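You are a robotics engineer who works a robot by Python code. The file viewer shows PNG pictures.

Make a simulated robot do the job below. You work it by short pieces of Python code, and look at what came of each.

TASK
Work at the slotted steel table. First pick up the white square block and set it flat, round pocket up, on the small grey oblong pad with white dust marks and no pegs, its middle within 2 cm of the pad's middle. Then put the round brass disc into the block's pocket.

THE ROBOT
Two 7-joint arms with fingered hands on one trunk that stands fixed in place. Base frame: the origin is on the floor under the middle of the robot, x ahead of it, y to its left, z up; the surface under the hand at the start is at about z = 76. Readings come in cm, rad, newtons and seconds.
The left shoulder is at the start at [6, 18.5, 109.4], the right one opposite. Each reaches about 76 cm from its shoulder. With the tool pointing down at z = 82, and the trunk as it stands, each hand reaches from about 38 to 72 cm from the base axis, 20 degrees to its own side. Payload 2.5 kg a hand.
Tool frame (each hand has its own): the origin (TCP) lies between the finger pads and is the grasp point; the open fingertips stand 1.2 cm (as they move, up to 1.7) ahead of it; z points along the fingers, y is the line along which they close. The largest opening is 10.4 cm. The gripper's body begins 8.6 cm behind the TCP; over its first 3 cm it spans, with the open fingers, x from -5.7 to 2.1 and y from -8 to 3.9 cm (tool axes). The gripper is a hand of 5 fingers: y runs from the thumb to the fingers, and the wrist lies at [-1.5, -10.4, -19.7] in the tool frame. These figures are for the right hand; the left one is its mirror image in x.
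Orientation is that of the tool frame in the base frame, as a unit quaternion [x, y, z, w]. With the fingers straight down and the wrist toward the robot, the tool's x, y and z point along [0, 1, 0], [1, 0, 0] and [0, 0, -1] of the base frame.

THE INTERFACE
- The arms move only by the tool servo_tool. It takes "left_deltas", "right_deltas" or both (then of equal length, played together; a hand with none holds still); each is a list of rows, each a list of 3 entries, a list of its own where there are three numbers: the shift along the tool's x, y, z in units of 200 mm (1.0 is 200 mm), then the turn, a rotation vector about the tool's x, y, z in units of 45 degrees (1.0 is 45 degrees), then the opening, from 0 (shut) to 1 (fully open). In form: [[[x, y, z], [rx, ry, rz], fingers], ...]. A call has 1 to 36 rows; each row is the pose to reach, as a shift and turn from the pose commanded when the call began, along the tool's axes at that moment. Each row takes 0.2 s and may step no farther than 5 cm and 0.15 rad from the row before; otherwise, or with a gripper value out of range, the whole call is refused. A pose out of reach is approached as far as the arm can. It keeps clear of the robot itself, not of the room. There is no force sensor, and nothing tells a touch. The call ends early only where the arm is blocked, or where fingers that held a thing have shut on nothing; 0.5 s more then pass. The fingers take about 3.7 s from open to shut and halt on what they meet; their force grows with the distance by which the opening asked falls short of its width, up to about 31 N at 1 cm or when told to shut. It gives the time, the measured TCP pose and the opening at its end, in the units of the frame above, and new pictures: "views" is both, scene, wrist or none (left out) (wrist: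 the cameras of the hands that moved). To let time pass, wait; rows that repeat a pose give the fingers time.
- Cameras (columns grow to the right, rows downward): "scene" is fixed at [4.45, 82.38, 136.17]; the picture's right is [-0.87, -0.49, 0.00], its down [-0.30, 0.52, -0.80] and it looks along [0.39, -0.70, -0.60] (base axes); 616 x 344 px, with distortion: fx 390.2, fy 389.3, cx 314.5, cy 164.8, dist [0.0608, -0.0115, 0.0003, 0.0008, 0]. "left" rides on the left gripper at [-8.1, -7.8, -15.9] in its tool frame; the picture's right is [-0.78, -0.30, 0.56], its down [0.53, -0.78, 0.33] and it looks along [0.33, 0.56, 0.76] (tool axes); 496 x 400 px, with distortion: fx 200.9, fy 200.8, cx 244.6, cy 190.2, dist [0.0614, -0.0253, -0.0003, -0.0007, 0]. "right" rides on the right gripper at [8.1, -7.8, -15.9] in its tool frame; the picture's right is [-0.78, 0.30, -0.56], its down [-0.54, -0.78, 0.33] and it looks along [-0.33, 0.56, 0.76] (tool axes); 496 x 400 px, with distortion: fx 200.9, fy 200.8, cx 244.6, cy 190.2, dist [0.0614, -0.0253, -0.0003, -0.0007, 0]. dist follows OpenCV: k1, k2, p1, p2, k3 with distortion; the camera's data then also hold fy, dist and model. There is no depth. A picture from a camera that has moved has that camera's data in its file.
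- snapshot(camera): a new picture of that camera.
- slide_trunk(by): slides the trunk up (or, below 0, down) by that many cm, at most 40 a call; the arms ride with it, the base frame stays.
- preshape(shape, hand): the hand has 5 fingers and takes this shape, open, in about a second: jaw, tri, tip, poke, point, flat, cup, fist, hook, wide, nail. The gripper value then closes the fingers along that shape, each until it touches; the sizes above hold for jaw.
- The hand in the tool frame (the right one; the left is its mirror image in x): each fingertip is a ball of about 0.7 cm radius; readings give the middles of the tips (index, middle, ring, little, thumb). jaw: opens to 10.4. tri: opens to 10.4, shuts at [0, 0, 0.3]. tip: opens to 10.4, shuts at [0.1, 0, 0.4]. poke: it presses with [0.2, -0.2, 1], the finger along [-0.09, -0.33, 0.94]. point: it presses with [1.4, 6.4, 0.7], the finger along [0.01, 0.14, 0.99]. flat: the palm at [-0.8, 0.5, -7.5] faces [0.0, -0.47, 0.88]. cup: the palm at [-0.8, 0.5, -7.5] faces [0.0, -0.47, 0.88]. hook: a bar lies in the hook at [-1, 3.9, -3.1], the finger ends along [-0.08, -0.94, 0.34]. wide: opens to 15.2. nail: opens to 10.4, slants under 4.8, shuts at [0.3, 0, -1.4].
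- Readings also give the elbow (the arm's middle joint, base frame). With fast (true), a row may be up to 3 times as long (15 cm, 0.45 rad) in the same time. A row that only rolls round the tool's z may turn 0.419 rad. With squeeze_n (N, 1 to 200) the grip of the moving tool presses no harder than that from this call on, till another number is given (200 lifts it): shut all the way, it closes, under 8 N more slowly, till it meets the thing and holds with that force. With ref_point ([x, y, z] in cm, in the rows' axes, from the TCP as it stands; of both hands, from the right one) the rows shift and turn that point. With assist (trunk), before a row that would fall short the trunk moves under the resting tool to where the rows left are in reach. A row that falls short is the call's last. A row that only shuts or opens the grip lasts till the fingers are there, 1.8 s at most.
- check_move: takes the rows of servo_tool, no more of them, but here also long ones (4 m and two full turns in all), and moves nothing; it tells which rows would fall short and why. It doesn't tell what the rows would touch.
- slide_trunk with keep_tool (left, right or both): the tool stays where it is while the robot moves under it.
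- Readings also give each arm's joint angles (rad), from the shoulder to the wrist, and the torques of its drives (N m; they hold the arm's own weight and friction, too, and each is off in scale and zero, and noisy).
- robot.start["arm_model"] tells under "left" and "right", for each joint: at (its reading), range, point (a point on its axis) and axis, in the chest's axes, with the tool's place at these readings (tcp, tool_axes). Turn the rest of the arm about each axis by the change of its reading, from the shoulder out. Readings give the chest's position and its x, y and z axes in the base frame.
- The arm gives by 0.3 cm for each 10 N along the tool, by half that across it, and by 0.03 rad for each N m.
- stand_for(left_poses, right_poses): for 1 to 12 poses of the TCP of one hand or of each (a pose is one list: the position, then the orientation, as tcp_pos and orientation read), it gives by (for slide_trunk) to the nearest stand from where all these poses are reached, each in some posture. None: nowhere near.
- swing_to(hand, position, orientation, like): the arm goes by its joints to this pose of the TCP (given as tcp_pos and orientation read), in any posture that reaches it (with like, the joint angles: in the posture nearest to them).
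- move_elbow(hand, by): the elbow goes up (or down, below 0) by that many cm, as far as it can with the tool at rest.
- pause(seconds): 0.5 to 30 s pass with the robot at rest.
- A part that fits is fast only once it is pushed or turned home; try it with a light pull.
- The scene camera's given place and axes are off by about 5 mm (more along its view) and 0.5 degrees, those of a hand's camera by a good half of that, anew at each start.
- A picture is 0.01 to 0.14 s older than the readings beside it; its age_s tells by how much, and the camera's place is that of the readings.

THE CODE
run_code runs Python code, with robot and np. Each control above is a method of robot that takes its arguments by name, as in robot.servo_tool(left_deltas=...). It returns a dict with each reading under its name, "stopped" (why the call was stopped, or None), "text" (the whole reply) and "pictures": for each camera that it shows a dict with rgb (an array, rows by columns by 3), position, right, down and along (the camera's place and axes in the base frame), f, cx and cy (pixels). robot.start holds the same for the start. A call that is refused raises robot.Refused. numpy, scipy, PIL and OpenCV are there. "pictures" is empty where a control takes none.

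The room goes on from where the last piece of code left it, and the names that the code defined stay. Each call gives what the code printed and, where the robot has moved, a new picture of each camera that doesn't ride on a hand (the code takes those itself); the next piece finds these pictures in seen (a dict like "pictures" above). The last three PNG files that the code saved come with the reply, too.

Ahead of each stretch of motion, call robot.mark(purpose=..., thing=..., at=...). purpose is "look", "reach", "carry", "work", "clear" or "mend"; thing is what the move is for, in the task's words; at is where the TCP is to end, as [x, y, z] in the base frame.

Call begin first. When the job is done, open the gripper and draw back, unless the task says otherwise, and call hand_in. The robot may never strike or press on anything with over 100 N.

Request:
begin()

```text
The code runs in /workdir/runs/start0.
time: 0.0
left_tcp_pos: [36.49, 38.42, 99.8]
left_orientation: [0.707, 0.707, -0.001, 0.0]
left_grip_width: 10.36
left_shape: jaw
left_fingertips: [[-0.62, 5.81, 0.33], [1.12, 5.88, 0.43], [2.84, 5.96, -0.04], [4.33, 5.72, -1.92], [0.1, -5.87, 0.23]]
left_joint angles: [0.155, 1.162, 0.604, 2.04, 1.281, -1.796, 0.222]
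left_joint torques: [2.29, 7.91, 2.64, 0.59, -0.19, 0.45, 0.07]
left_elbow: [9.46, 43.6, 100.09]
right_tcp_pos: [53.08, 2.66, 104.81]
right_orientation: [0.707, 0.707, 0.0, 0.0]
right_grip_width: 10.39
right_shape: jaw
right_fingertips: [[0.56, 5.83, 0.3], [-1.13, 5.94, 0.37], [-2.83, 5.84, -0.02], [-4.32, 5.64, -1.99], [-0.02, -5.9, 0.17]]
right_joint angles: [1.871, 0.185, -1.433, 1.326, -1.916, 1.557, -2.021]
right_joint torques: [10.01, 0.69, 4.71, -0.21, -0.87, -0.3, 0.28]
right_elbow: [31.45, -21.42, 117.62]
trunk travel left (down, up): [-48.9, 45.1]
chest position: [0.04, -0.01, 109.52]
chest axes: [[1.0, 0.0004, 0.0], [-0.0004, 1.0, 0.0], [0.0, 0.0, 1.0]]
at 0 s; pictures: scene
```

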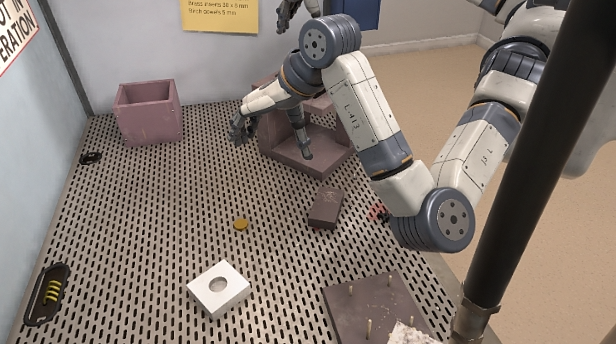

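```python
import cv2, numpy as np
from PIL import Image
print(robot.start.keys())
print(robot.start['arm_model'])
P={}
for c in ['scene','left','right']:
    r=robot.snapshot(camera=c)
    p=r['pictures'][c]; P[c]=p
    print(c,{k:v for k,v in p.items() if k!='rgb'})
    im=Image.fromarray(p['rgb']); im.resize((im.width*2,im.height*2),Image.LANCZOS).save(c+'.png')
```

```text
dict_keys(['stopped', 'text', 'time', 'left_tcp_pos', 'left_orientation', 'left_grip_width', 'left_shape', 'left_fingertips', 'left_joint angles', 'left_joint torques', 'left_elbow', 'right_tcp_pos', 'right_orientation', 'right_grip_width', 'right_shape', 'right_fingertips', 'right_joint angles', 'right_joint torques', 'right_elbow', 'trunk travel left (down, up)', 'chest position', 'chest axes', 'pictures', 'arm_model'])
{'left': {'at': [0.15551, 1.16326, 0.60441, 2.03977, 1.2816, -1.79612, 0.22201], 'range': [[-1.15192, 2.96706], [-0.40143, 2.56563], [-2.56563, 2.56563], [0.03491, 2.51327], [-2.86234, 2.86234], [-2.00713, 2.00713], [-3.00197, 3.00197]], 'point': [[6.0, 12.62, 0.0], [6.0, 18.5, 0.0], [6.5, 25.94, -3.17], [9.12, 43.74, -9.29], [15.1, 43.8, -3.16], [26.15, 40.02, 10.11], [29.46, 40.01, 5.71]], 'axis': [[0.0, -1.0, 0.0], [0.9879, 0.0, 0.1549], [-0.0614, -0.9181, 0.3916], [0.6784, -0.3261, -0.6583], [-0.6254, 0.214, -0.7504], [-0.1761, -0.9756, -0.1314], [-0.6013, 0.0009, 0.799]], 'slides': [False, False, False, False, False, False, False], 'tcp': [36.58, 38.5, -9.62], 'tool_axes': [[0.0002, 1.0, -0.001], [1.0, -0.0002, -0.0006], [-0.0006, -0.001, -1.0]]}, 'right': {'at': [1.87099, 0.18448, -1.43292, 1.32715, -1.91724, 1.55596, -2.02022], 'range': [[-1.15192, 2.96706], [-0.40143, 2.56563], [-2.56563, 2.56563], [0.03491, 2.51327], [-2.86234, 2.86234], [-2.00713, 2.00713], [-3.00197, 3.00197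]], 'point': [[6.0, -12.62, 0.0], [6.0, -18.5, 0.0], [13.61, -19.99, 2.35], [31.62, -21.5, 8.22], [36.34, -14.84, 10.77], [42.62, 1.09, 15.18], [45.93, 1.09, 10.79]], 'axis': [[0.0, -1.0, 0.0], [0.2956, 0.0, -0.9553], [0.9391, -0.1834, 0.2906], [-0.3169, -0.135, 0.9388], [0.3555, 0.9007, 0.2496], [-0.7195, 0.4342, -0.542], [0.6018, 0.0001, -0.7987]], 'slides': [False, False, False, False, False, False, False], 'tcp': [53.07, 2.59, -4.55], 'tool_axes': [[-0.0004, 1.0, -0.0001], [1.0, 0.0004, -0.0001], [-0.0001, -0.0001, -1.0]]}}
scene {'position': array([  4.45,  82.38, 136.17]), 'right': array([-0.8698, -0.4935,  0.    ]), 'down': array([-0.2967,  0.5229, -0.7991]), 'along': array([ 0.3944, -0.6951, -0.6012]), 'f': 390.2, 'cx': 314.5, 'cy': 164.8, 'fy': 389.3, 'dist': array([ 0.0608, -0.0115,  0.0003,  0.0008,  0.    ]), 'model': 'radial', 'age_s': 0.095}
left {'position': array([ 28.68,  30.64, 115.75]), 'right': array([-0.2952, -0.7772, -0.5556]), 'down': array([-0.777 ,  0.5337, -0.3337]), 'along': array([ 0.5559,  0.3332, -0.7615]), 'f': 200.9, 'cx': 244.6, 'cy': 190.2, 'fy': 200.8, 'dist': array([ 0.0614, -0.0253, -0.0003, -0.0007,  0.    ]), 'model': 'radial', 'age_s': 0.04}
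right {'position': array([ 45.28,  10.73, 120.88]), 'right': array([ 0.297 , -0.7753,  0.5574]), 'down': array([-0.7765, -0.5359, -0.3315]), 'along': array([ 0.5557, -0.3344, -0.7612]), 'f': 200.9, 'cx': 244.6, 'cy': 190.2, 'fy': 200.8, 'dist': array([ 0.0614, -0.0253, -0.0003, -0.0007,  0.    ]), 'model': 'radial', 'age_s': 0.027}
at 0 s; pictures: scene.png, left.png, right.png
```

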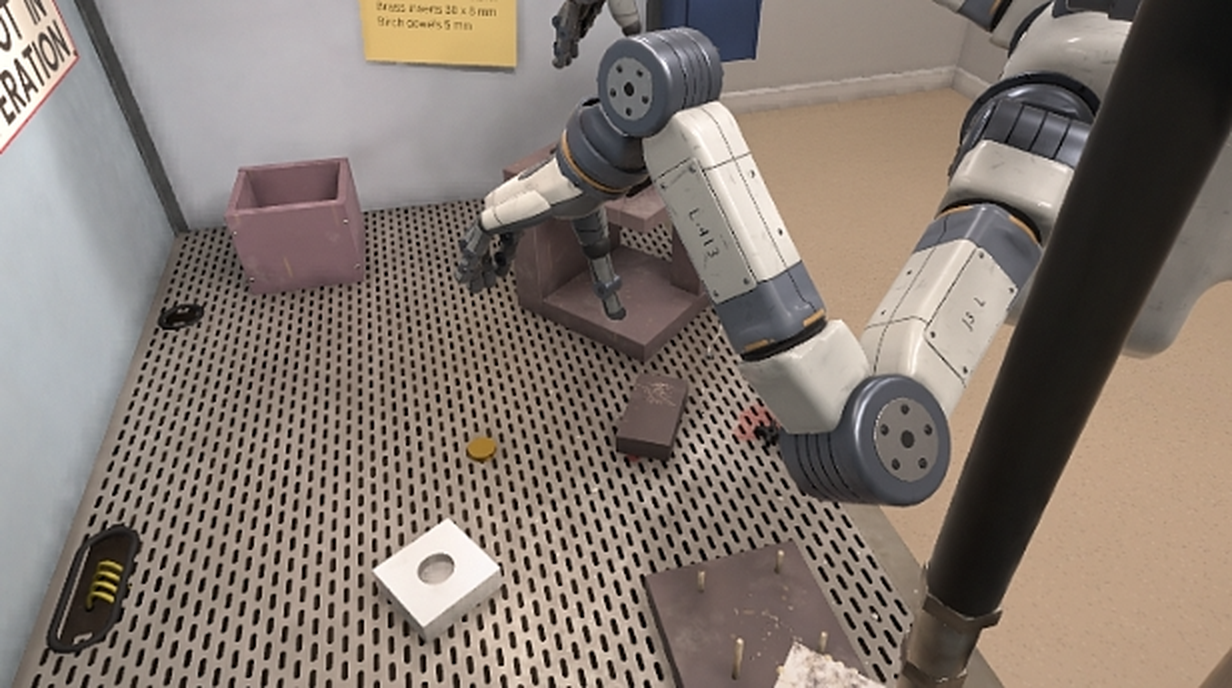

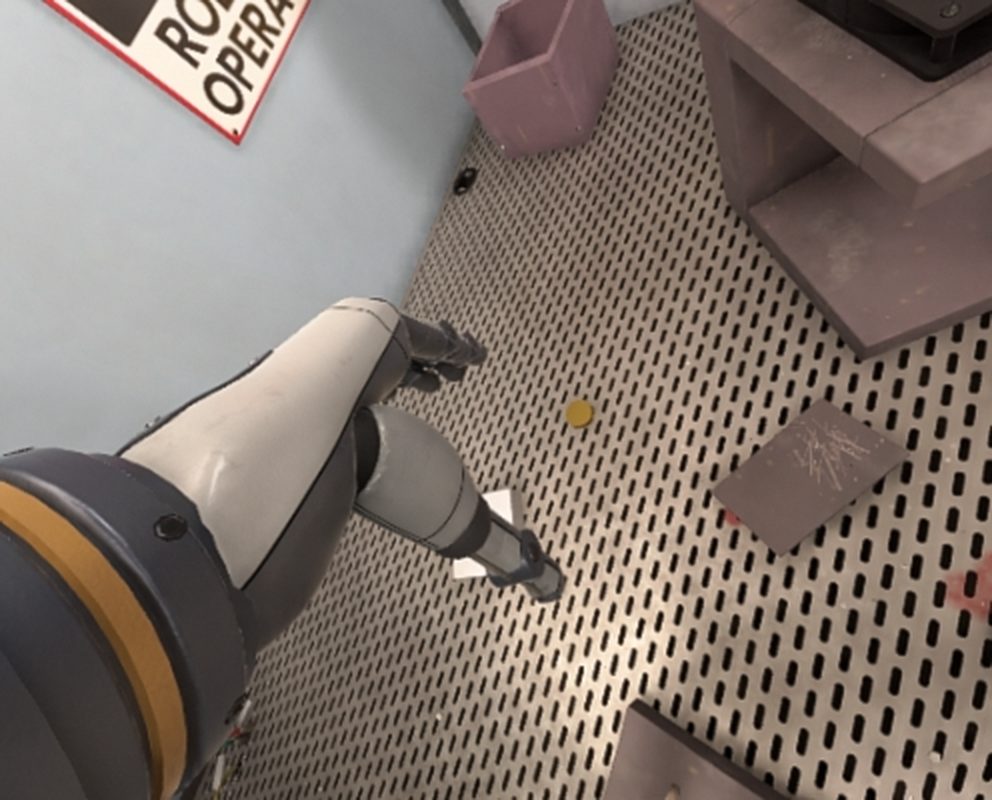

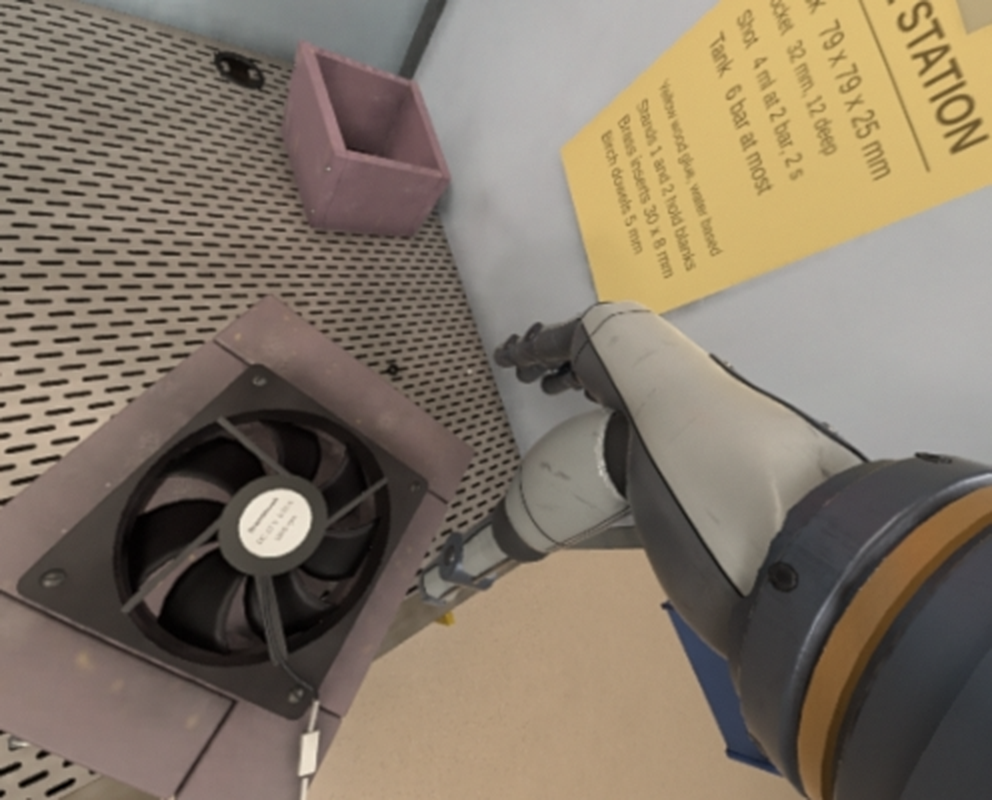

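```python
from scipy.spatial.transform import Rotation as Rot
def K(p): return np.array([[p['f'],0,p['cx']],[0,p.get('fy',p['f']),p['cy']],[0,0,1.]])
def Rc(p): return np.array([p['right'],p['down'],p['along']],float)
def ray(p,uv):
    n=cv2.undistortPoints(np.array([[uv]],float),K(p),np.array(p['dist'],float))[0,0]
    d=Rc(p).T@np.array([n[0],n[1],1]); return np.array(p['position'],float),d/np.linalg.norm(d)
def onz(p,uv,z):
    o,d=ray(p,uv); return o+d*(z-o[2])/d[2]
def proj(p,X):
    X=np.atleast_2d(np.array(X,float)); Xc=(X-p['position'])@Rc(p).T
    return cv2.projectPoints(Xc,np.zeros(3),np.zeros(3),K(p),np.array(p['dist'],float))[0][:,0]
def tri(obs):
    A=np.zeros((3,3));b=np.zeros(3);rs=[ray(p,uv) for p,uv in obs]
    for o,d in rs:
        M=np.eye(3)-np.outer(d,d);A+=M;b+=M@o
    X=np.linalg.solve(A,b)
    return X,[float(np.linalg.norm(np.cross(X-o,d))) for o,d in rs]
def crop(p,x0,y0,x1,y1,s,name,pts=None,grid=10):
    im=cv2.resize(p['rgb'][y0:y1,x0:x1],None,fx=s,fy=s,interpolation=cv2.INTER_CUBIC).copy()
    T=lambda u,v:(int(round((u-x0+.5)*s-.5)),int(round((v-y0+.5)*s-.5)))
    for u in range((x0//grid+1)*grid,x1,grid):
        a=T(u,y0)[0];cv2.line(im,(a,0),(a,8),(0,255,255),1);cv2.putText(im,str(u),(a-12,20),0,.4,(0,255,255),1)
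    for v in range((y0//grid+1)*grid,y1,grid):
        a=T(x0,v)[1];cv2.line(im,(0,a),(8,a),(0,255,255),1);cv2.putText(im,str(v),(10,a+4),0,.4,(0,255,255),1)
    if pts is not None:
        for u,v in pts: cv2.circle(im,T(u,v),2,(255,0,0),-1)
    Image.fromarray(im).save(name)
crop(P['scene'],175,205,275,330,8,'a.png')
crop(P['scene'],290,170,400,245,10,'b.png')
crop(P['left'],215,180,470,310,5,'c.png')
```

```text
at 0 s; pictures: a.png, b.png, c.png
```

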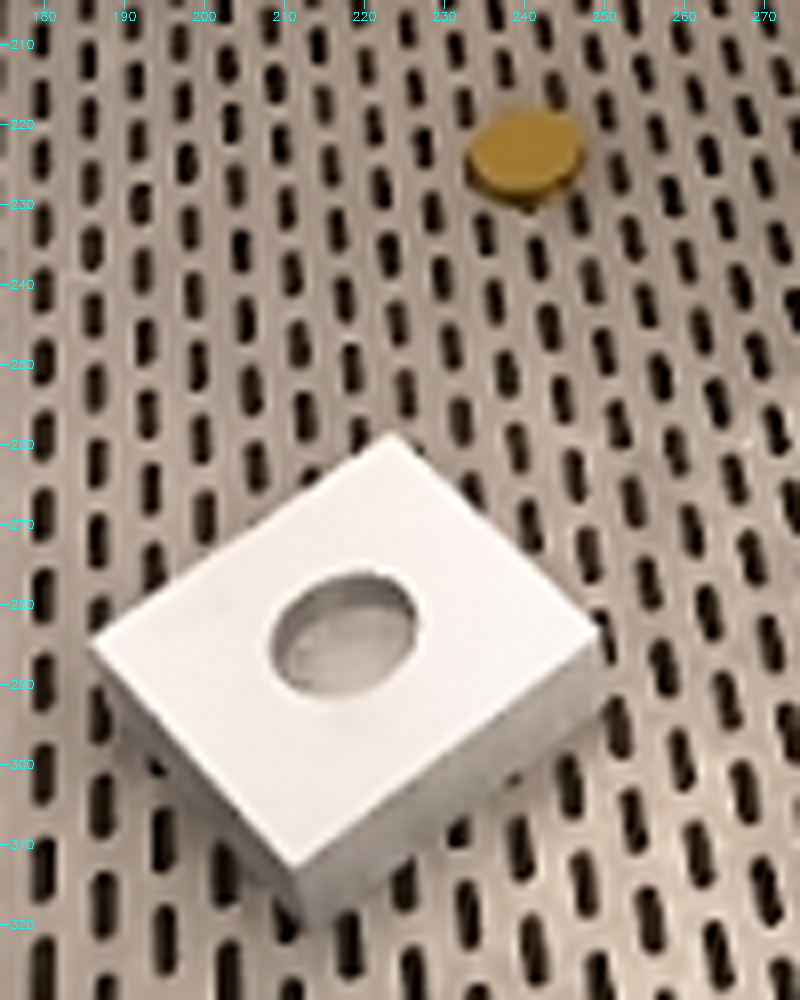

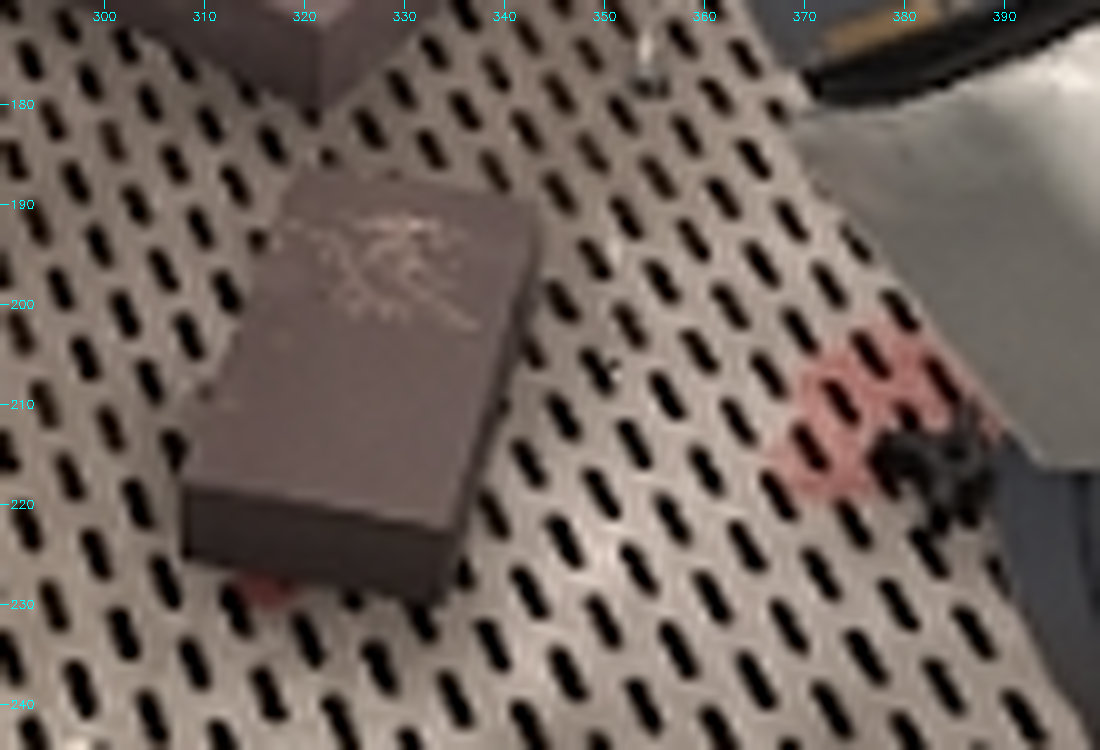

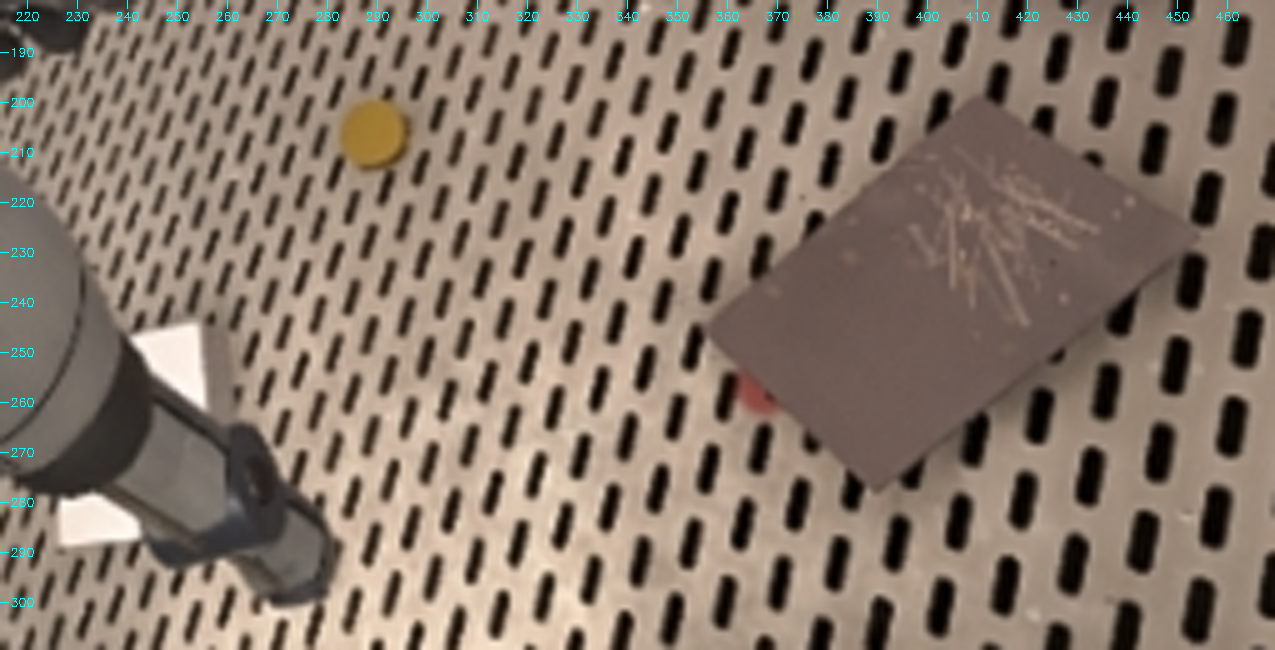

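```python
np.set_printoptions(precision=2,suppress=True)
S,L=P['scene'],P['left']
print('disc',tri([(S,(240.3,223.3)),(L,(289.1,206.3))]))
ps=[(319.5,186.2),(343.5,189.6),(334.7,222.6),(307.6,218.0)]
pl=[(410.2,198),(454.5,227),(389.8,278.2),(355.3,245.5)]
pad=[]
for a,b in zip(ps,pl):
    X,e=tri([(S,a),(L,b)]);pad.append(X);print('pad',X,e)
pad=np.array(pad);print(pad.mean(0),[np.linalg.norm(pad[i]-pad[i-1]) for i in range(4)])
bs=[(223.4,258.3),(249.6,283.3),(211.3,312.8),(185.6,284.7)]
for z in (78,78.5,79):
    B=np.array([onz(S,u,z) for u in bs]);print(z,B,B.mean(0),[np.linalg.norm(B[i]-B[i-1]) for i in range(4)])
print(tri([(S,bs[0]),(L,(254.3,244))]),tri([(S,bs[2]),(L,(226.3,289))]))
for u in [(307.8,225.3),(333.8,230)]: print(onz(S,u,76))
```

```text
disc (array([46.89, 39.33, 76.87]), [0.0747521221390817, 0.0747521221390878])
pad [37.36 22.36 78.58] [0.15002929702391793, 0.1500292970239299]
pad [31.81 21.09 78.92] [0.07105094682568132, 0.07105094682568351]
pad [29.03 30.99 78.59] [0.15365332365918116, 0.1536533236591777]
pad [34.58 32.43 78.46] [0.1211883455431546, 0.12118834554315068]
[33.2  26.72 78.64] [np.float64(10.453164358635988), np.float64(5.702291193217263), np.float64(10.285462953331368), np.float64(5.731423720945376)]
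78 [[43.05 48.9  78.  ]
 [35.41 50.94 78.  ]
 [37.39 58.52 78.  ]
 [44.97 56.58 78.  ]] [40.2  53.73 78.  ] [np.float64(7.9154066678607595), np.float64(7.911068949376495), np.float64(7.83946141211406), np.float64(7.827775533145748)]
78.5 [[42.72 49.19 78.5 ]
 [35.14 51.21 78.5 ]
 [37.11 58.73 78.5 ]
 [44.62 56.8  78.5 ]] [39.9  53.98 78.5 ] [np.float64(7.847369821824485), np.float64(7.843069388181918), np.float64(7.772077353216747), np.float64(7.7604919201738864)]
79 [[42.39 49.47 79.  ]
 [34.87 51.48 79.  ]
 [36.82 58.93 79.  ]
 [44.28 57.02 79.  ]] [39.59 54.23 79.  ] [np.float64(7.7793329757882015), np.float64(7.7750698269873455), np.float64(7.704693294319425), np.float64(7.693208307202026)]
(array([42.79, 49.2 , 78.53]), [0.0757541079012549, 0.07575410790123534]) (array([37.26, 58.76, 78.54]), [0.15618406342792382, 0.15618406342791433])
[34.59 32.14 76.  ]
[29.17 30.62 76.  ]
at 0 s; pictures: none, as the robot has not moved
```

```python
from scipy.spatial.transform import Slerp
def Ryaw(deg):
    t=np.radians(deg);y=np.array([np.cos(t),np.sin(t),0]);z=np.array([0,0,-1.]);return np.column_stack([np.cross(y,z),y,z])
cmd={'p':np.array(robot.start['left_tcp_pos'],float),'R':Ryaw(0),'g':1.0}
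def row(p,R,g):
    d=cmd['R'].T@(np.array(p,float)-cmd['p'])/20
    rv=Rot.from_matrix(cmd['R'].T@R).as_rotvec()/(np.pi/4)
    return [d.tolist(),rv.tolist(),float(g)]
def chk(poses):
    r=robot.check_move(left_deltas=[row(p,R,1) for p,R in poses]);print(r['text'])
chk([((39.95,54,86),Ryaw(-14.5)),((39.95,54,78),Ryaw(-14.5)),((39.95,54,85),Ryaw(-14.5)),((33.2,26.7,85),Ryaw(15.5)),((33.2,26.7,80.5),Ryaw(15.5)),((33.2,26.7,87),Ryaw(15.5)),((46.9,39.3,84),Ryaw(15.5)),((46.9,39.3,75.5),Ryaw(15.5))])
for u in [(450,343),(485,343),(465,280),(505,290),(570,0)]:
    o,d=ray(S,u);print(u,d[:2]/np.linalg.norm(d[:2]),onz(S,u,76),onz(S,u,100))
for u in [(322,288),(397,270),(340,343),(400,322)]: print('plate',onz(S,u,77.5))
print('fan housing', tri([(S,(321.5,180)),(L,(432,179))]), onz(L,(456,95),90))
```

```text
left hand would fall short: row 4, 6 (row 4: joint 4 at its end (1 is at the shoulder); short by 2.1 cm and 0.035 rad; another posture of the arm reaches the last pose; with assist the robot looks for a place from which the rows are in reach)
left fingertips at the last pose, as now bent (base frame): [[52.7, 40.3, 75.2], [52.4, 42.0, 75.1], [52.0, 43.6, 75.5], [51.3, 45.0, 77.4], [41.3, 37.8, 75.3]]
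(450, 343) [-0.06 -1.  ] [ 2.25 43.   76.  ] [  3.13  58.71 100.  ]
(485, 343) [-0.16 -0.99] [-2.44 40.22 76.  ] [  0.31  57.04 100.  ]
(465, 280) [-0.03 -1.  ] [ 2.81 29.72 76.  ] [  3.46  50.73 100.  ]
(505, 290) [-0.15 -0.99] [-3.69 28.33 76.  ] [ -0.44  49.89 100.  ]
(570, 0) [-0.03 -1.  ] [  -3.36 -186.92   76.  ] [ -0.24 -79.51 100.  ]
plate [24.03 45.22 77.5 ]
plate [13.97 35.02 77.5 ]
plate [16.9  52.48 77.5 ]
plate [10.06 44.54 77.5 ]
fan housing (array([39.  , 18.16, 76.74]), [0.03917728086847223, 0.039177280868464275]) [42.09 15.26 90.  ]
at 0 s; pictures: scene
```

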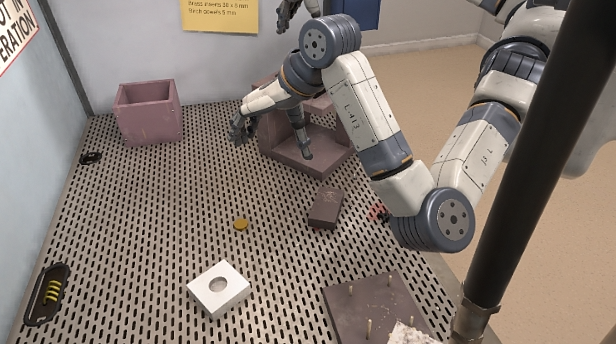

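```python
AM=robot.start['arm_model']['left']
chest=np.array([0,0,109.45])
def fk(q,chest=chest):
    R=np.eye(3);t=np.zeros(3);pts=[]
    for i in range(7):
        p=np.array(AM['point'][i]);a=np.array(AM['axis'][i]);a=a/np.linalg.norm(a)
        pts.append(R@p+t+chest)
        Ri=Rot.from_rotvec(a*(q[i]-AM['at'][i])).as_matrix()
        t=R@(p-Ri@p)+t;R=R@Ri
    return R@np.array(AM['tcp'])+t+chest,R@np.array(AM['tool_axes']).T,np.array(pts)
def ik(q,p,R):
    q=np.array(q,float)
    def err(q):
        a,b,_=fk(q);return np.r_[(a-p)/20,Rot.from_matrix(b@R.T).as_rotvec()]
    for it in range(60):
        e=err(q)
        if np.linalg.norm(e)<1e-4:break
        J=np.array([(err(q+np.eye(7)[i]*1e-5)-e)/1e-5 for i in range(7)]).T
        dq=-np.linalg.pinv(J)@e; q+=dq*min(1,0.1/np.abs(dq).max())
    return q
q0=np.array(AM['at'])
q1=ik(q0,np.array([39.95,54,78]),Ryaw(-14.5));print(q1,fk(q1)[2][3])
for th in (15.5,-14.5,-45,-60,-74.5):
    q2=ik(q1,np.array([33.2,26.7,81]),Ryaw(th));print(th,q2,fk(q2)[2][3])
for th in (-45,-74.5):
  chk([((39.95,54,86),Ryaw(-14.5)),((39.95,54,78),Ryaw(-14.5)),((39.95,54,85),Ryaw(-14.5)),((33.2,26.7,85),Ryaw(th)),((33.2,26.7,80.5),Ryaw(th)),((33.2,26.7,87),Ryaw(th)),((46.9,39.3,84),Ryaw(th)),((46.9,39.3,75.5),Ryaw(th))])
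crop(S,240,60,380,195,7,'a.png')
crop(L,330,0,496,200,5,'b.png')
crop(P['right'],0,130,260,400,4,'c.png',grid=20)
```

```text
[ 0.2   0.94  0.44  1.05  1.22 -1.34 -0.94] [10.79 40.88 94.98]
15.5 [-0.24  0.45  0.22  2.52  0.31 -1.68  0.44] [ 2.19 30.7  85.58]
-14.5 [-0.3   0.57  0.42  2.4   0.82 -1.51 -0.05] [ 1.1  33.79 87.65]
-45 [-0.22  0.7   0.43  2.18  1.23 -1.54 -0.57] [ 3.4  36.55 89.43]
-60 [-0.13  0.76  0.36  2.06  1.38 -1.61 -0.81] [ 5.4  37.62 90.29]
-74.5 [-0.02  0.81  0.26  1.95  1.48 -1.7  -1.02] [ 7.64 38.34 91.1 ]
every row is in reach
left fingertips at the last pose, as now bent (base frame): [[50.7, 34.8, 75.2], [51.9, 36.0, 75.1], [53.2, 37.1, 75.5], [54.1, 38.4, 77.4], [42.8, 43.5, 75.3]]
every row is in reach
left fingertips at the last pose, as now bent (base frame): [[48.0, 33.6, 75.2], [49.6, 34.0, 75.1], [51.3, 34.3, 75.5], [52.6, 35.0, 77.4], [45.4, 45.0, 75.3]]
at 0 s; pictures: scene, a.png, b.png, c.png
```

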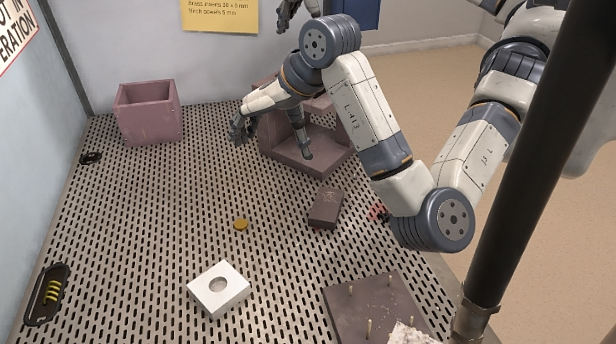

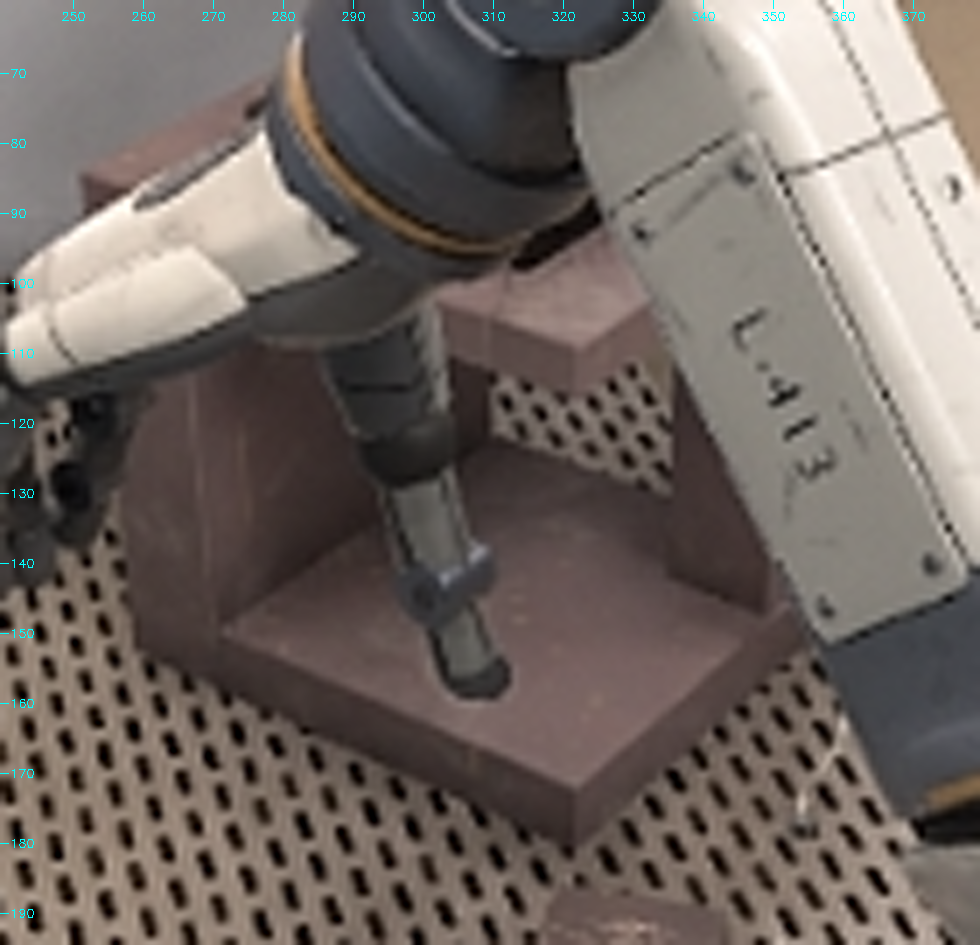

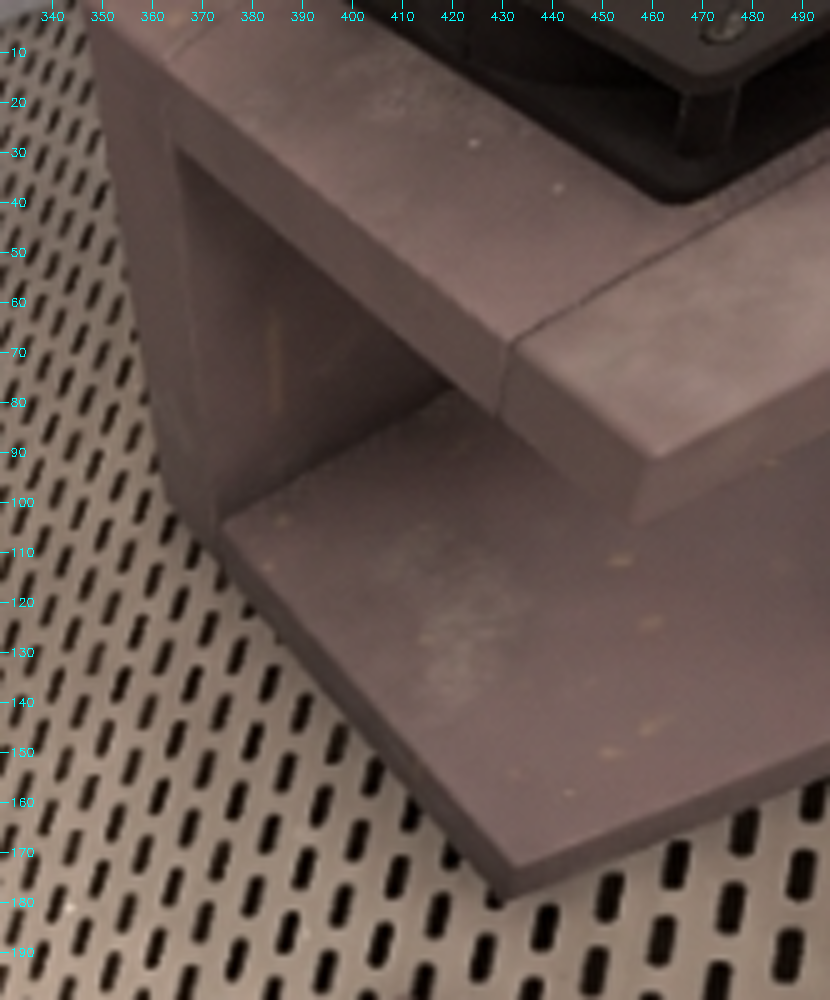

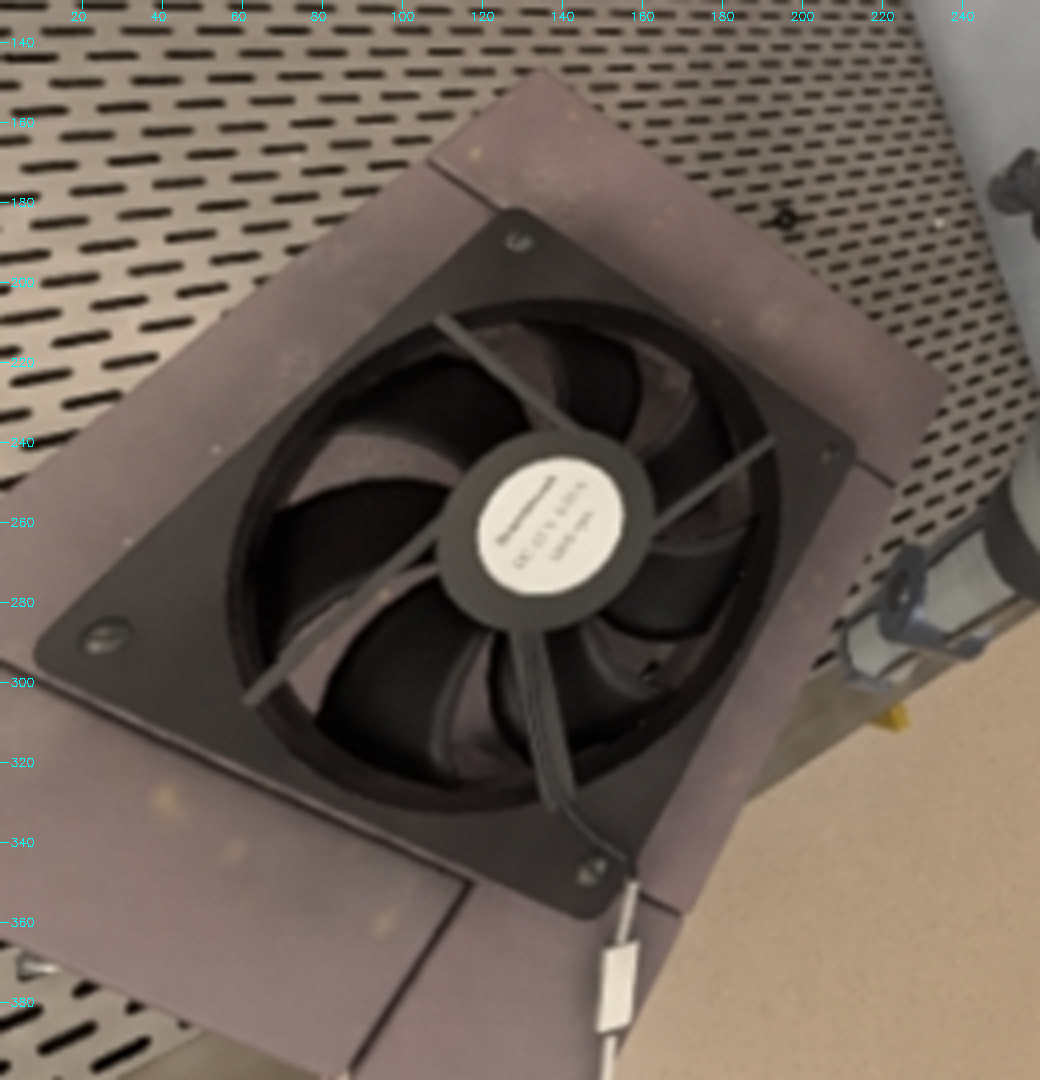

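```python
print(tri([(S,(322,109)),(L,(460.5,91))]),tri([(S,(321.8,172)),(L,(433,173))]),tri([(S,(271,149.5)),(L,(374,104))]))
```

```text
(array([38.82, 18.68, 96.39]), [0.029368441831746542, 0.02936844183174741]) (array([38.91, 18.35, 79.37]), [0.10308002019940758, 0.10308002019941864]) (array([54.69, 16.46, 79.33]), [0.05764986102007612, 0.05764986102007686])
at 0 s; pictures: none, as the robot has not moved
```

```python
from scipy.ndimage import gaussian_filter1d
last={}
def plan(wps,step=3.5,rstep=0.12,smooth=0.06,nmin=2):
    W=[(cmd['p'],cmd['R'],cmd['g'])]+[(np.array(p,float),R,g) for p,R,g in wps]
    V=np.array([np.r_[p,Rot.from_matrix(cmd['R'].T@R).as_rotvec(),g] for p,R,g in W])
    seg=np.array([max(np.linalg.norm(V[i+1,:3]-V[i,:3])/step,np.linalg.norm(V[i+1,3:6]-V[i,3:6])/rstep,1e-3) for i in range(len(V)-1)])
    s=np.r_[0,np.cumsum(seg)];tot=s[-1];s/=tot
    u=np.linspace(0,1,401);D=np.array([np.interp(u,s,V[:,k]) for k in range(7)]).T
    if smooth and len(wps)>1:
        E=np.r_[2*D[0]-D[:0:-1],D,2*D[-1]-D[-2::-1]];D=gaussian_filter1d(E,smooth*400,axis=0)[400:801]
    n=max(nmin,int(np.ceil(tot*1.34)));t=np.arange(1,n+1)/n;a=.25
    f=np.where(t<a,t*t/(2*a),np.where(t>1-a,1-a-(1-t)**2/(2*a),t-a/2))/(1-a)
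    X=np.array([np.interp(f,u,D[:,k]) for k in range(7)]).T
    return [(x[:3],cmd['R']@Rot.from_rotvec(x[3:6]).as_matrix(),float(np.clip(x[6],0,1))) for x in X]
def show(r):
    Rm=Rot.from_quat(r['left_orientation']).as_matrix()
    print('t',r['time'],'stopped',r['stopped'],'tcp',r['left_tcp_pos'],'cmd',cmd['p'],'rot err deg',np.degrees(Rot.from_matrix(Rm@cmd['R'].T).as_rotvec()))
    for k in ['left_grip_width','left_fingertips','left_elbow','left_joint angles','left_joint torques','chest position']: print(' ',k,r.get(k))
def play(poses,**kw):
    global last
    r=robot.servo_tool(left_deltas=[row(*x) for x in poses],**kw)
    cmd['p'],cmd['R'],cmd['g']=np.array(poses[-1][0],float),poses[-1][1],poses[-1][2]
    last=r;show(r)
    if r['stopped']: print(r['text'])
    return r
shots=[]
def shot(name='left.png',s=2):
    r=robot.snapshot(camera='left');p=r['pictures']['left']
    p['tcp']=np.array(last['left_tcp_pos']);p['quat']=np.array(last['left_orientation']);p['tips']=np.array(last['left_fingertips'])
    shots.append(p)
    im=Image.fromarray(p['rgb']);im.resize((im.width*s,im.height*s),Image.LANCZOS).save(name);return p
robot.mark(purpose='reach',thing='white square block',at=[39.95,54,78])
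r=play(plan([((39.95,54,89),Ryaw(-14.5),1),((39.95,54,84),Ryaw(-14.5),1)]))
A=shot()
B=np.array([onz(S,u,78.5) for u in bs])
crop(A,190,170,350,330,6,'a.png',pts=proj(A,B))
```

```text
t 2.4 stopped None tcp [40.02, 54.07, 84.02] cmd [39.95 54.   84.  ] rot err deg [ 0.02  0.16 -0.04]
  left_grip_width 10.36
  left_fingertips [[-0.62, 5.81, 0.33], [1.12, 5.88, 0.43], [2.84, 5.96, -0.04], [4.33, 5.72, -1.92], [0.1, -5.87, 0.23]]
  left_elbow [9.97, 42.82, 98.41]
  left_joint angles [0.182, 1.087, 0.394, 1.134, 1.339, -1.393, -0.819]
  left_joint torques [2.5, 10.2, 3.11, 3.7, 0.52, 0.37, 0.07]
  chest position [0.04, -0.02, 109.45]
at 2 s; pictures: scene, left.png, a.png
```

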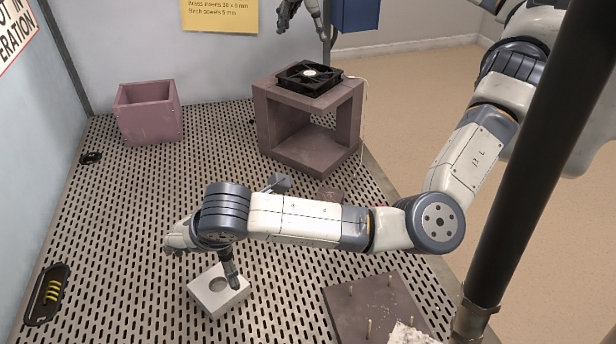

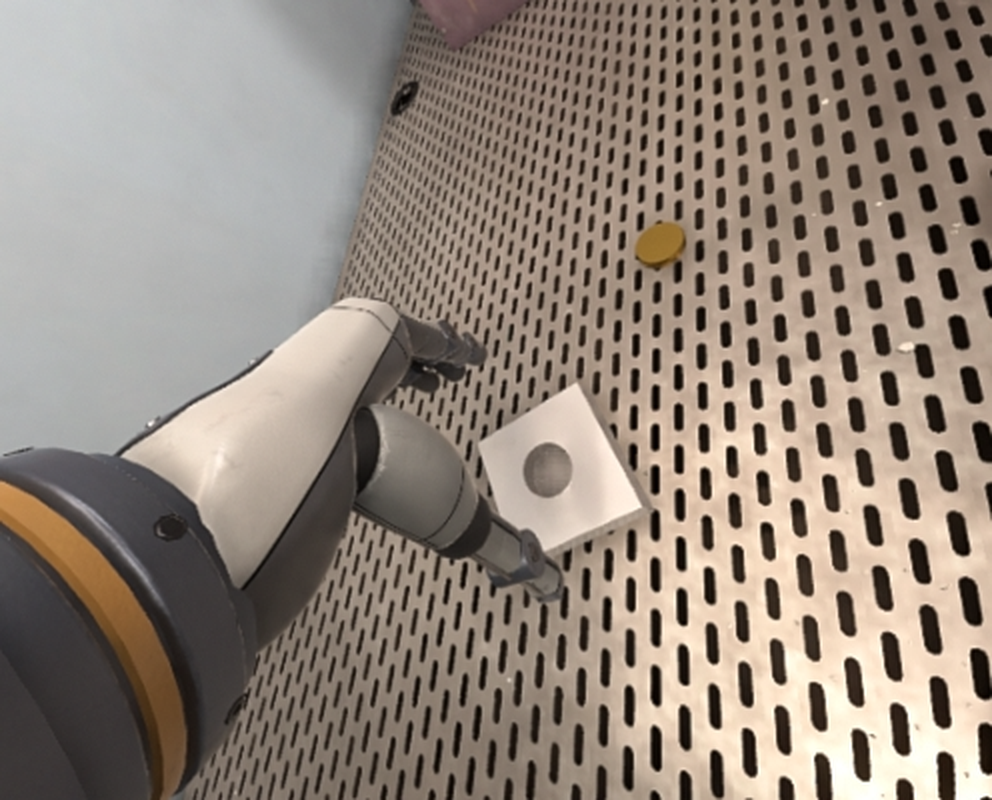

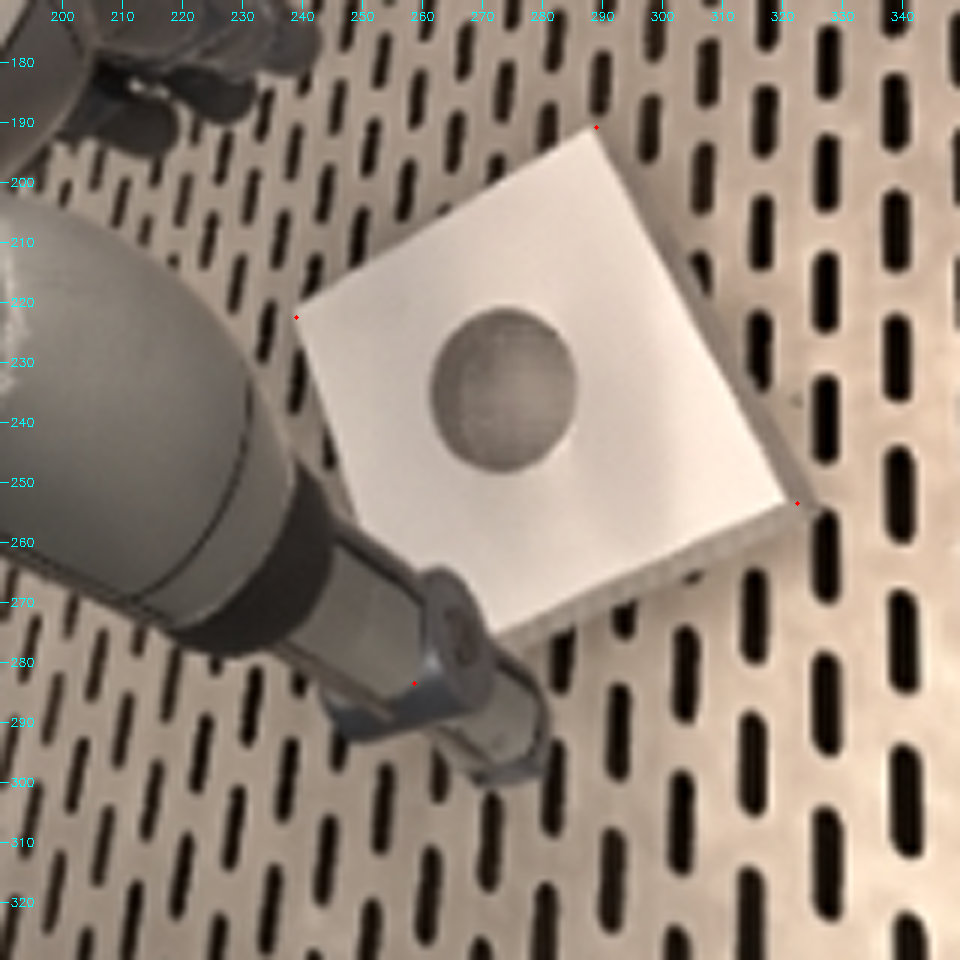

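```python
print([onz(A,u,78.5) for u in [(288.5,190.5),(321,253),(238.3,221.5),(273.5,234.5)]])
r=play(plan([((39.95,54,78.0),Ryaw(-14.5),1)],step=2.5)+[((39.95,54,78.0),Ryaw(-14.5),0.6)],squeeze_n=18)
A2=shot()
```

```text
[array([42.78, 49.2 , 78.5 ]), array([35.25, 51.28, 78.5 ]), array([44.81, 56.8 , 78.5 ]), array([40.03, 54.  , 78.5 ])]
t 4.9 stopped None tcp [40.06, 54.03, 78.05] cmd [39.95 54.   78.  ] rot err deg [ 0.02  0.16 -0.04]
  left_grip_width 7.67
  left_fingertips [[-0.63, 4.38, 0.38], [1.07, 4.49, 0.38], [2.82, 4.51, 0.02], [4.2, 4.18, -1.19], [-0.14, -4.41, 0.25]]
  left_elbow [10.14, 41.54, 96.1]
  left_joint angles [0.171, 0.997, 0.363, 1.045, 1.309, -1.29, -0.929]
  left_joint torques [2.92, 9.79, 2.48, 3.73, 0.67, 0.32, 0.06]
  chest position [0.05, -0.01, 109.45]
at 5 s; pictures: scene, left.png
```

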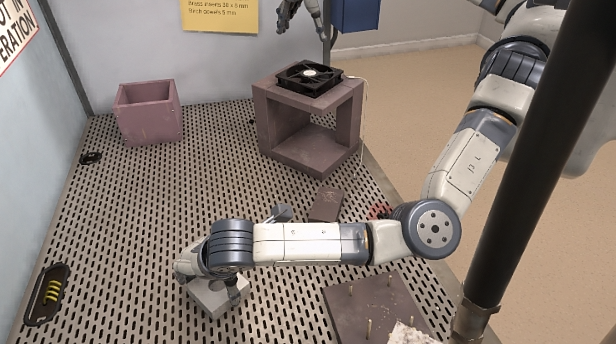

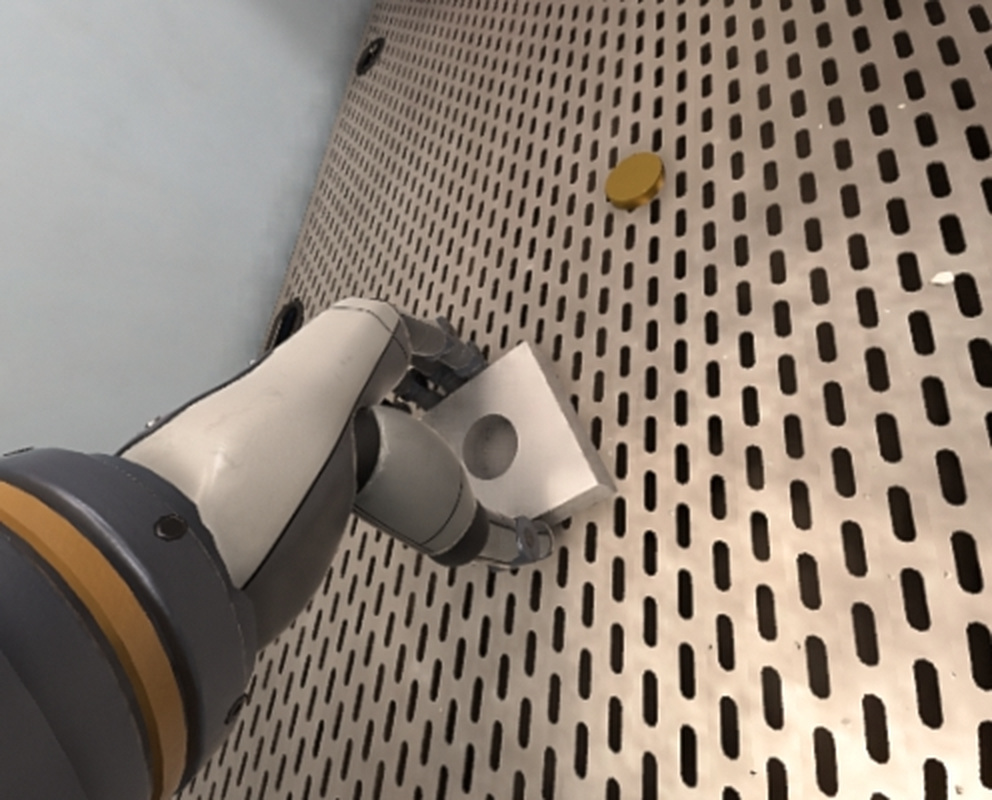

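```python
robot.mark(purpose='carry',thing='white square block',at=[33.2,26.7,80.6])
ps_=plan([((39.95,54,85),Ryaw(-14.5),.6),((33.2,28.5,85),Ryaw(-74.5),.6),((33.2,26.8,83),Ryaw(-74.5),.6)],smooth=0.05)
print(robot.check_move(left_deltas=[row(*x) for x in ps_])['text'])
r=play(ps_)
A3=shot()
crop(A3,190,150,350,310,6,'a.png',pts=proj(A3,pad))
```

```text
every row is in reach
left fingertips at the last pose, as now bent (base frame): [[33.9, 22.5, 82.6], [35.5, 22.8, 82.6], [37.2, 23.4, 83.0], [38.5, 23.9, 84.2], [32.0, 31.1, 82.7]]
t 7.0 stopped stopped in row 8 (left hand): the held thing left the tool; the commanded pose is now the measured one tcp [37.79, 45.24, 85.04] cmd [33.2 26.8 83. ] rot err deg [ 0.03 -0.23 38.76]
  left_grip_width 6.11
  left_fingertips [[-0.61, 3.75, 0.44], [1.13, 3.82, 0.43], [2.71, 3.96, -0.04], [4.18, 4.03, -1.18], [0.0, -3.95, 0.29]]
  left_elbow [7.64, 42.03, 96.34]
  left_joint angles [-0.012, 1.03, 0.518, 1.478, 1.463, -1.55, -0.894]
  left_joint torques [2.53, 9.32, 2.66, 2.65, 0.72, 0.23, 0.03]
  chest position [0.06, 0.08, 109.49]
time: 7.0
left_tcp_pos: [37.79, 45.24, 85.04]
left_orientation: [0.89, 0.456, 0.002, 0.0]
left_grip_width: 6.11
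left_shape: jaw
left_fingertips: [[-0.61, 3.75, 0.44], [1.13, 3.82, 0.43], [2.71, 3.96, -0.04], [4.18, 4.03, -1.18], [0.0, -3.95, 0.29]]
left_joint angles: [-0.012, 1.03, 0.518, 1.478, 1.463, -1.55, -0.894]
left_joint torques: [2.53, 9.32, 2.66, 2.65, 0.72, 0.23, 0.03]
left_elbow: [7.64, 42.03, 96.34]
right_tcp_pos: [53.08, 2.66, 104.82]
right_orientation: [0.707, 0.707, 0.0, 0.0]
right_grip_width: 10.39
right_shape: jaw
right_fingertips: [[0.56, 5.83, 0.3], [-1.13, 5.94, 0.37], [-2.83, 5.84, -0.02], [-4.32, 5.64, -1.99], [-0.02, -5.9, 0.17]]
right_joint angles: [1.871, 0.183, -1.433, 1.326, -1.916, 1.557, -2.021]
right_joint torques: [9.85, 0.67, 4.8, -0.17, -0.9, -0.25, 0.25]
right_elbow: [31.45, -21.42, 117.62]
left joints allow a turn about the tool's z of: [1.047, -2.269]
trunk travel left (down, up): [-48.9, 45.1]
chest position: [0.06, 0.08, 109.49]
chest axes: [[1.0, 0.0, 0.0001], [0.0, 1.0, 0.0], [-0.0001, 0.0, 1.0]]
stopped in row 8 (left hand): the held thing left the tool; the commanded pose is now the measured one
at 7 s; pictures: scene, left.png, a.png
```

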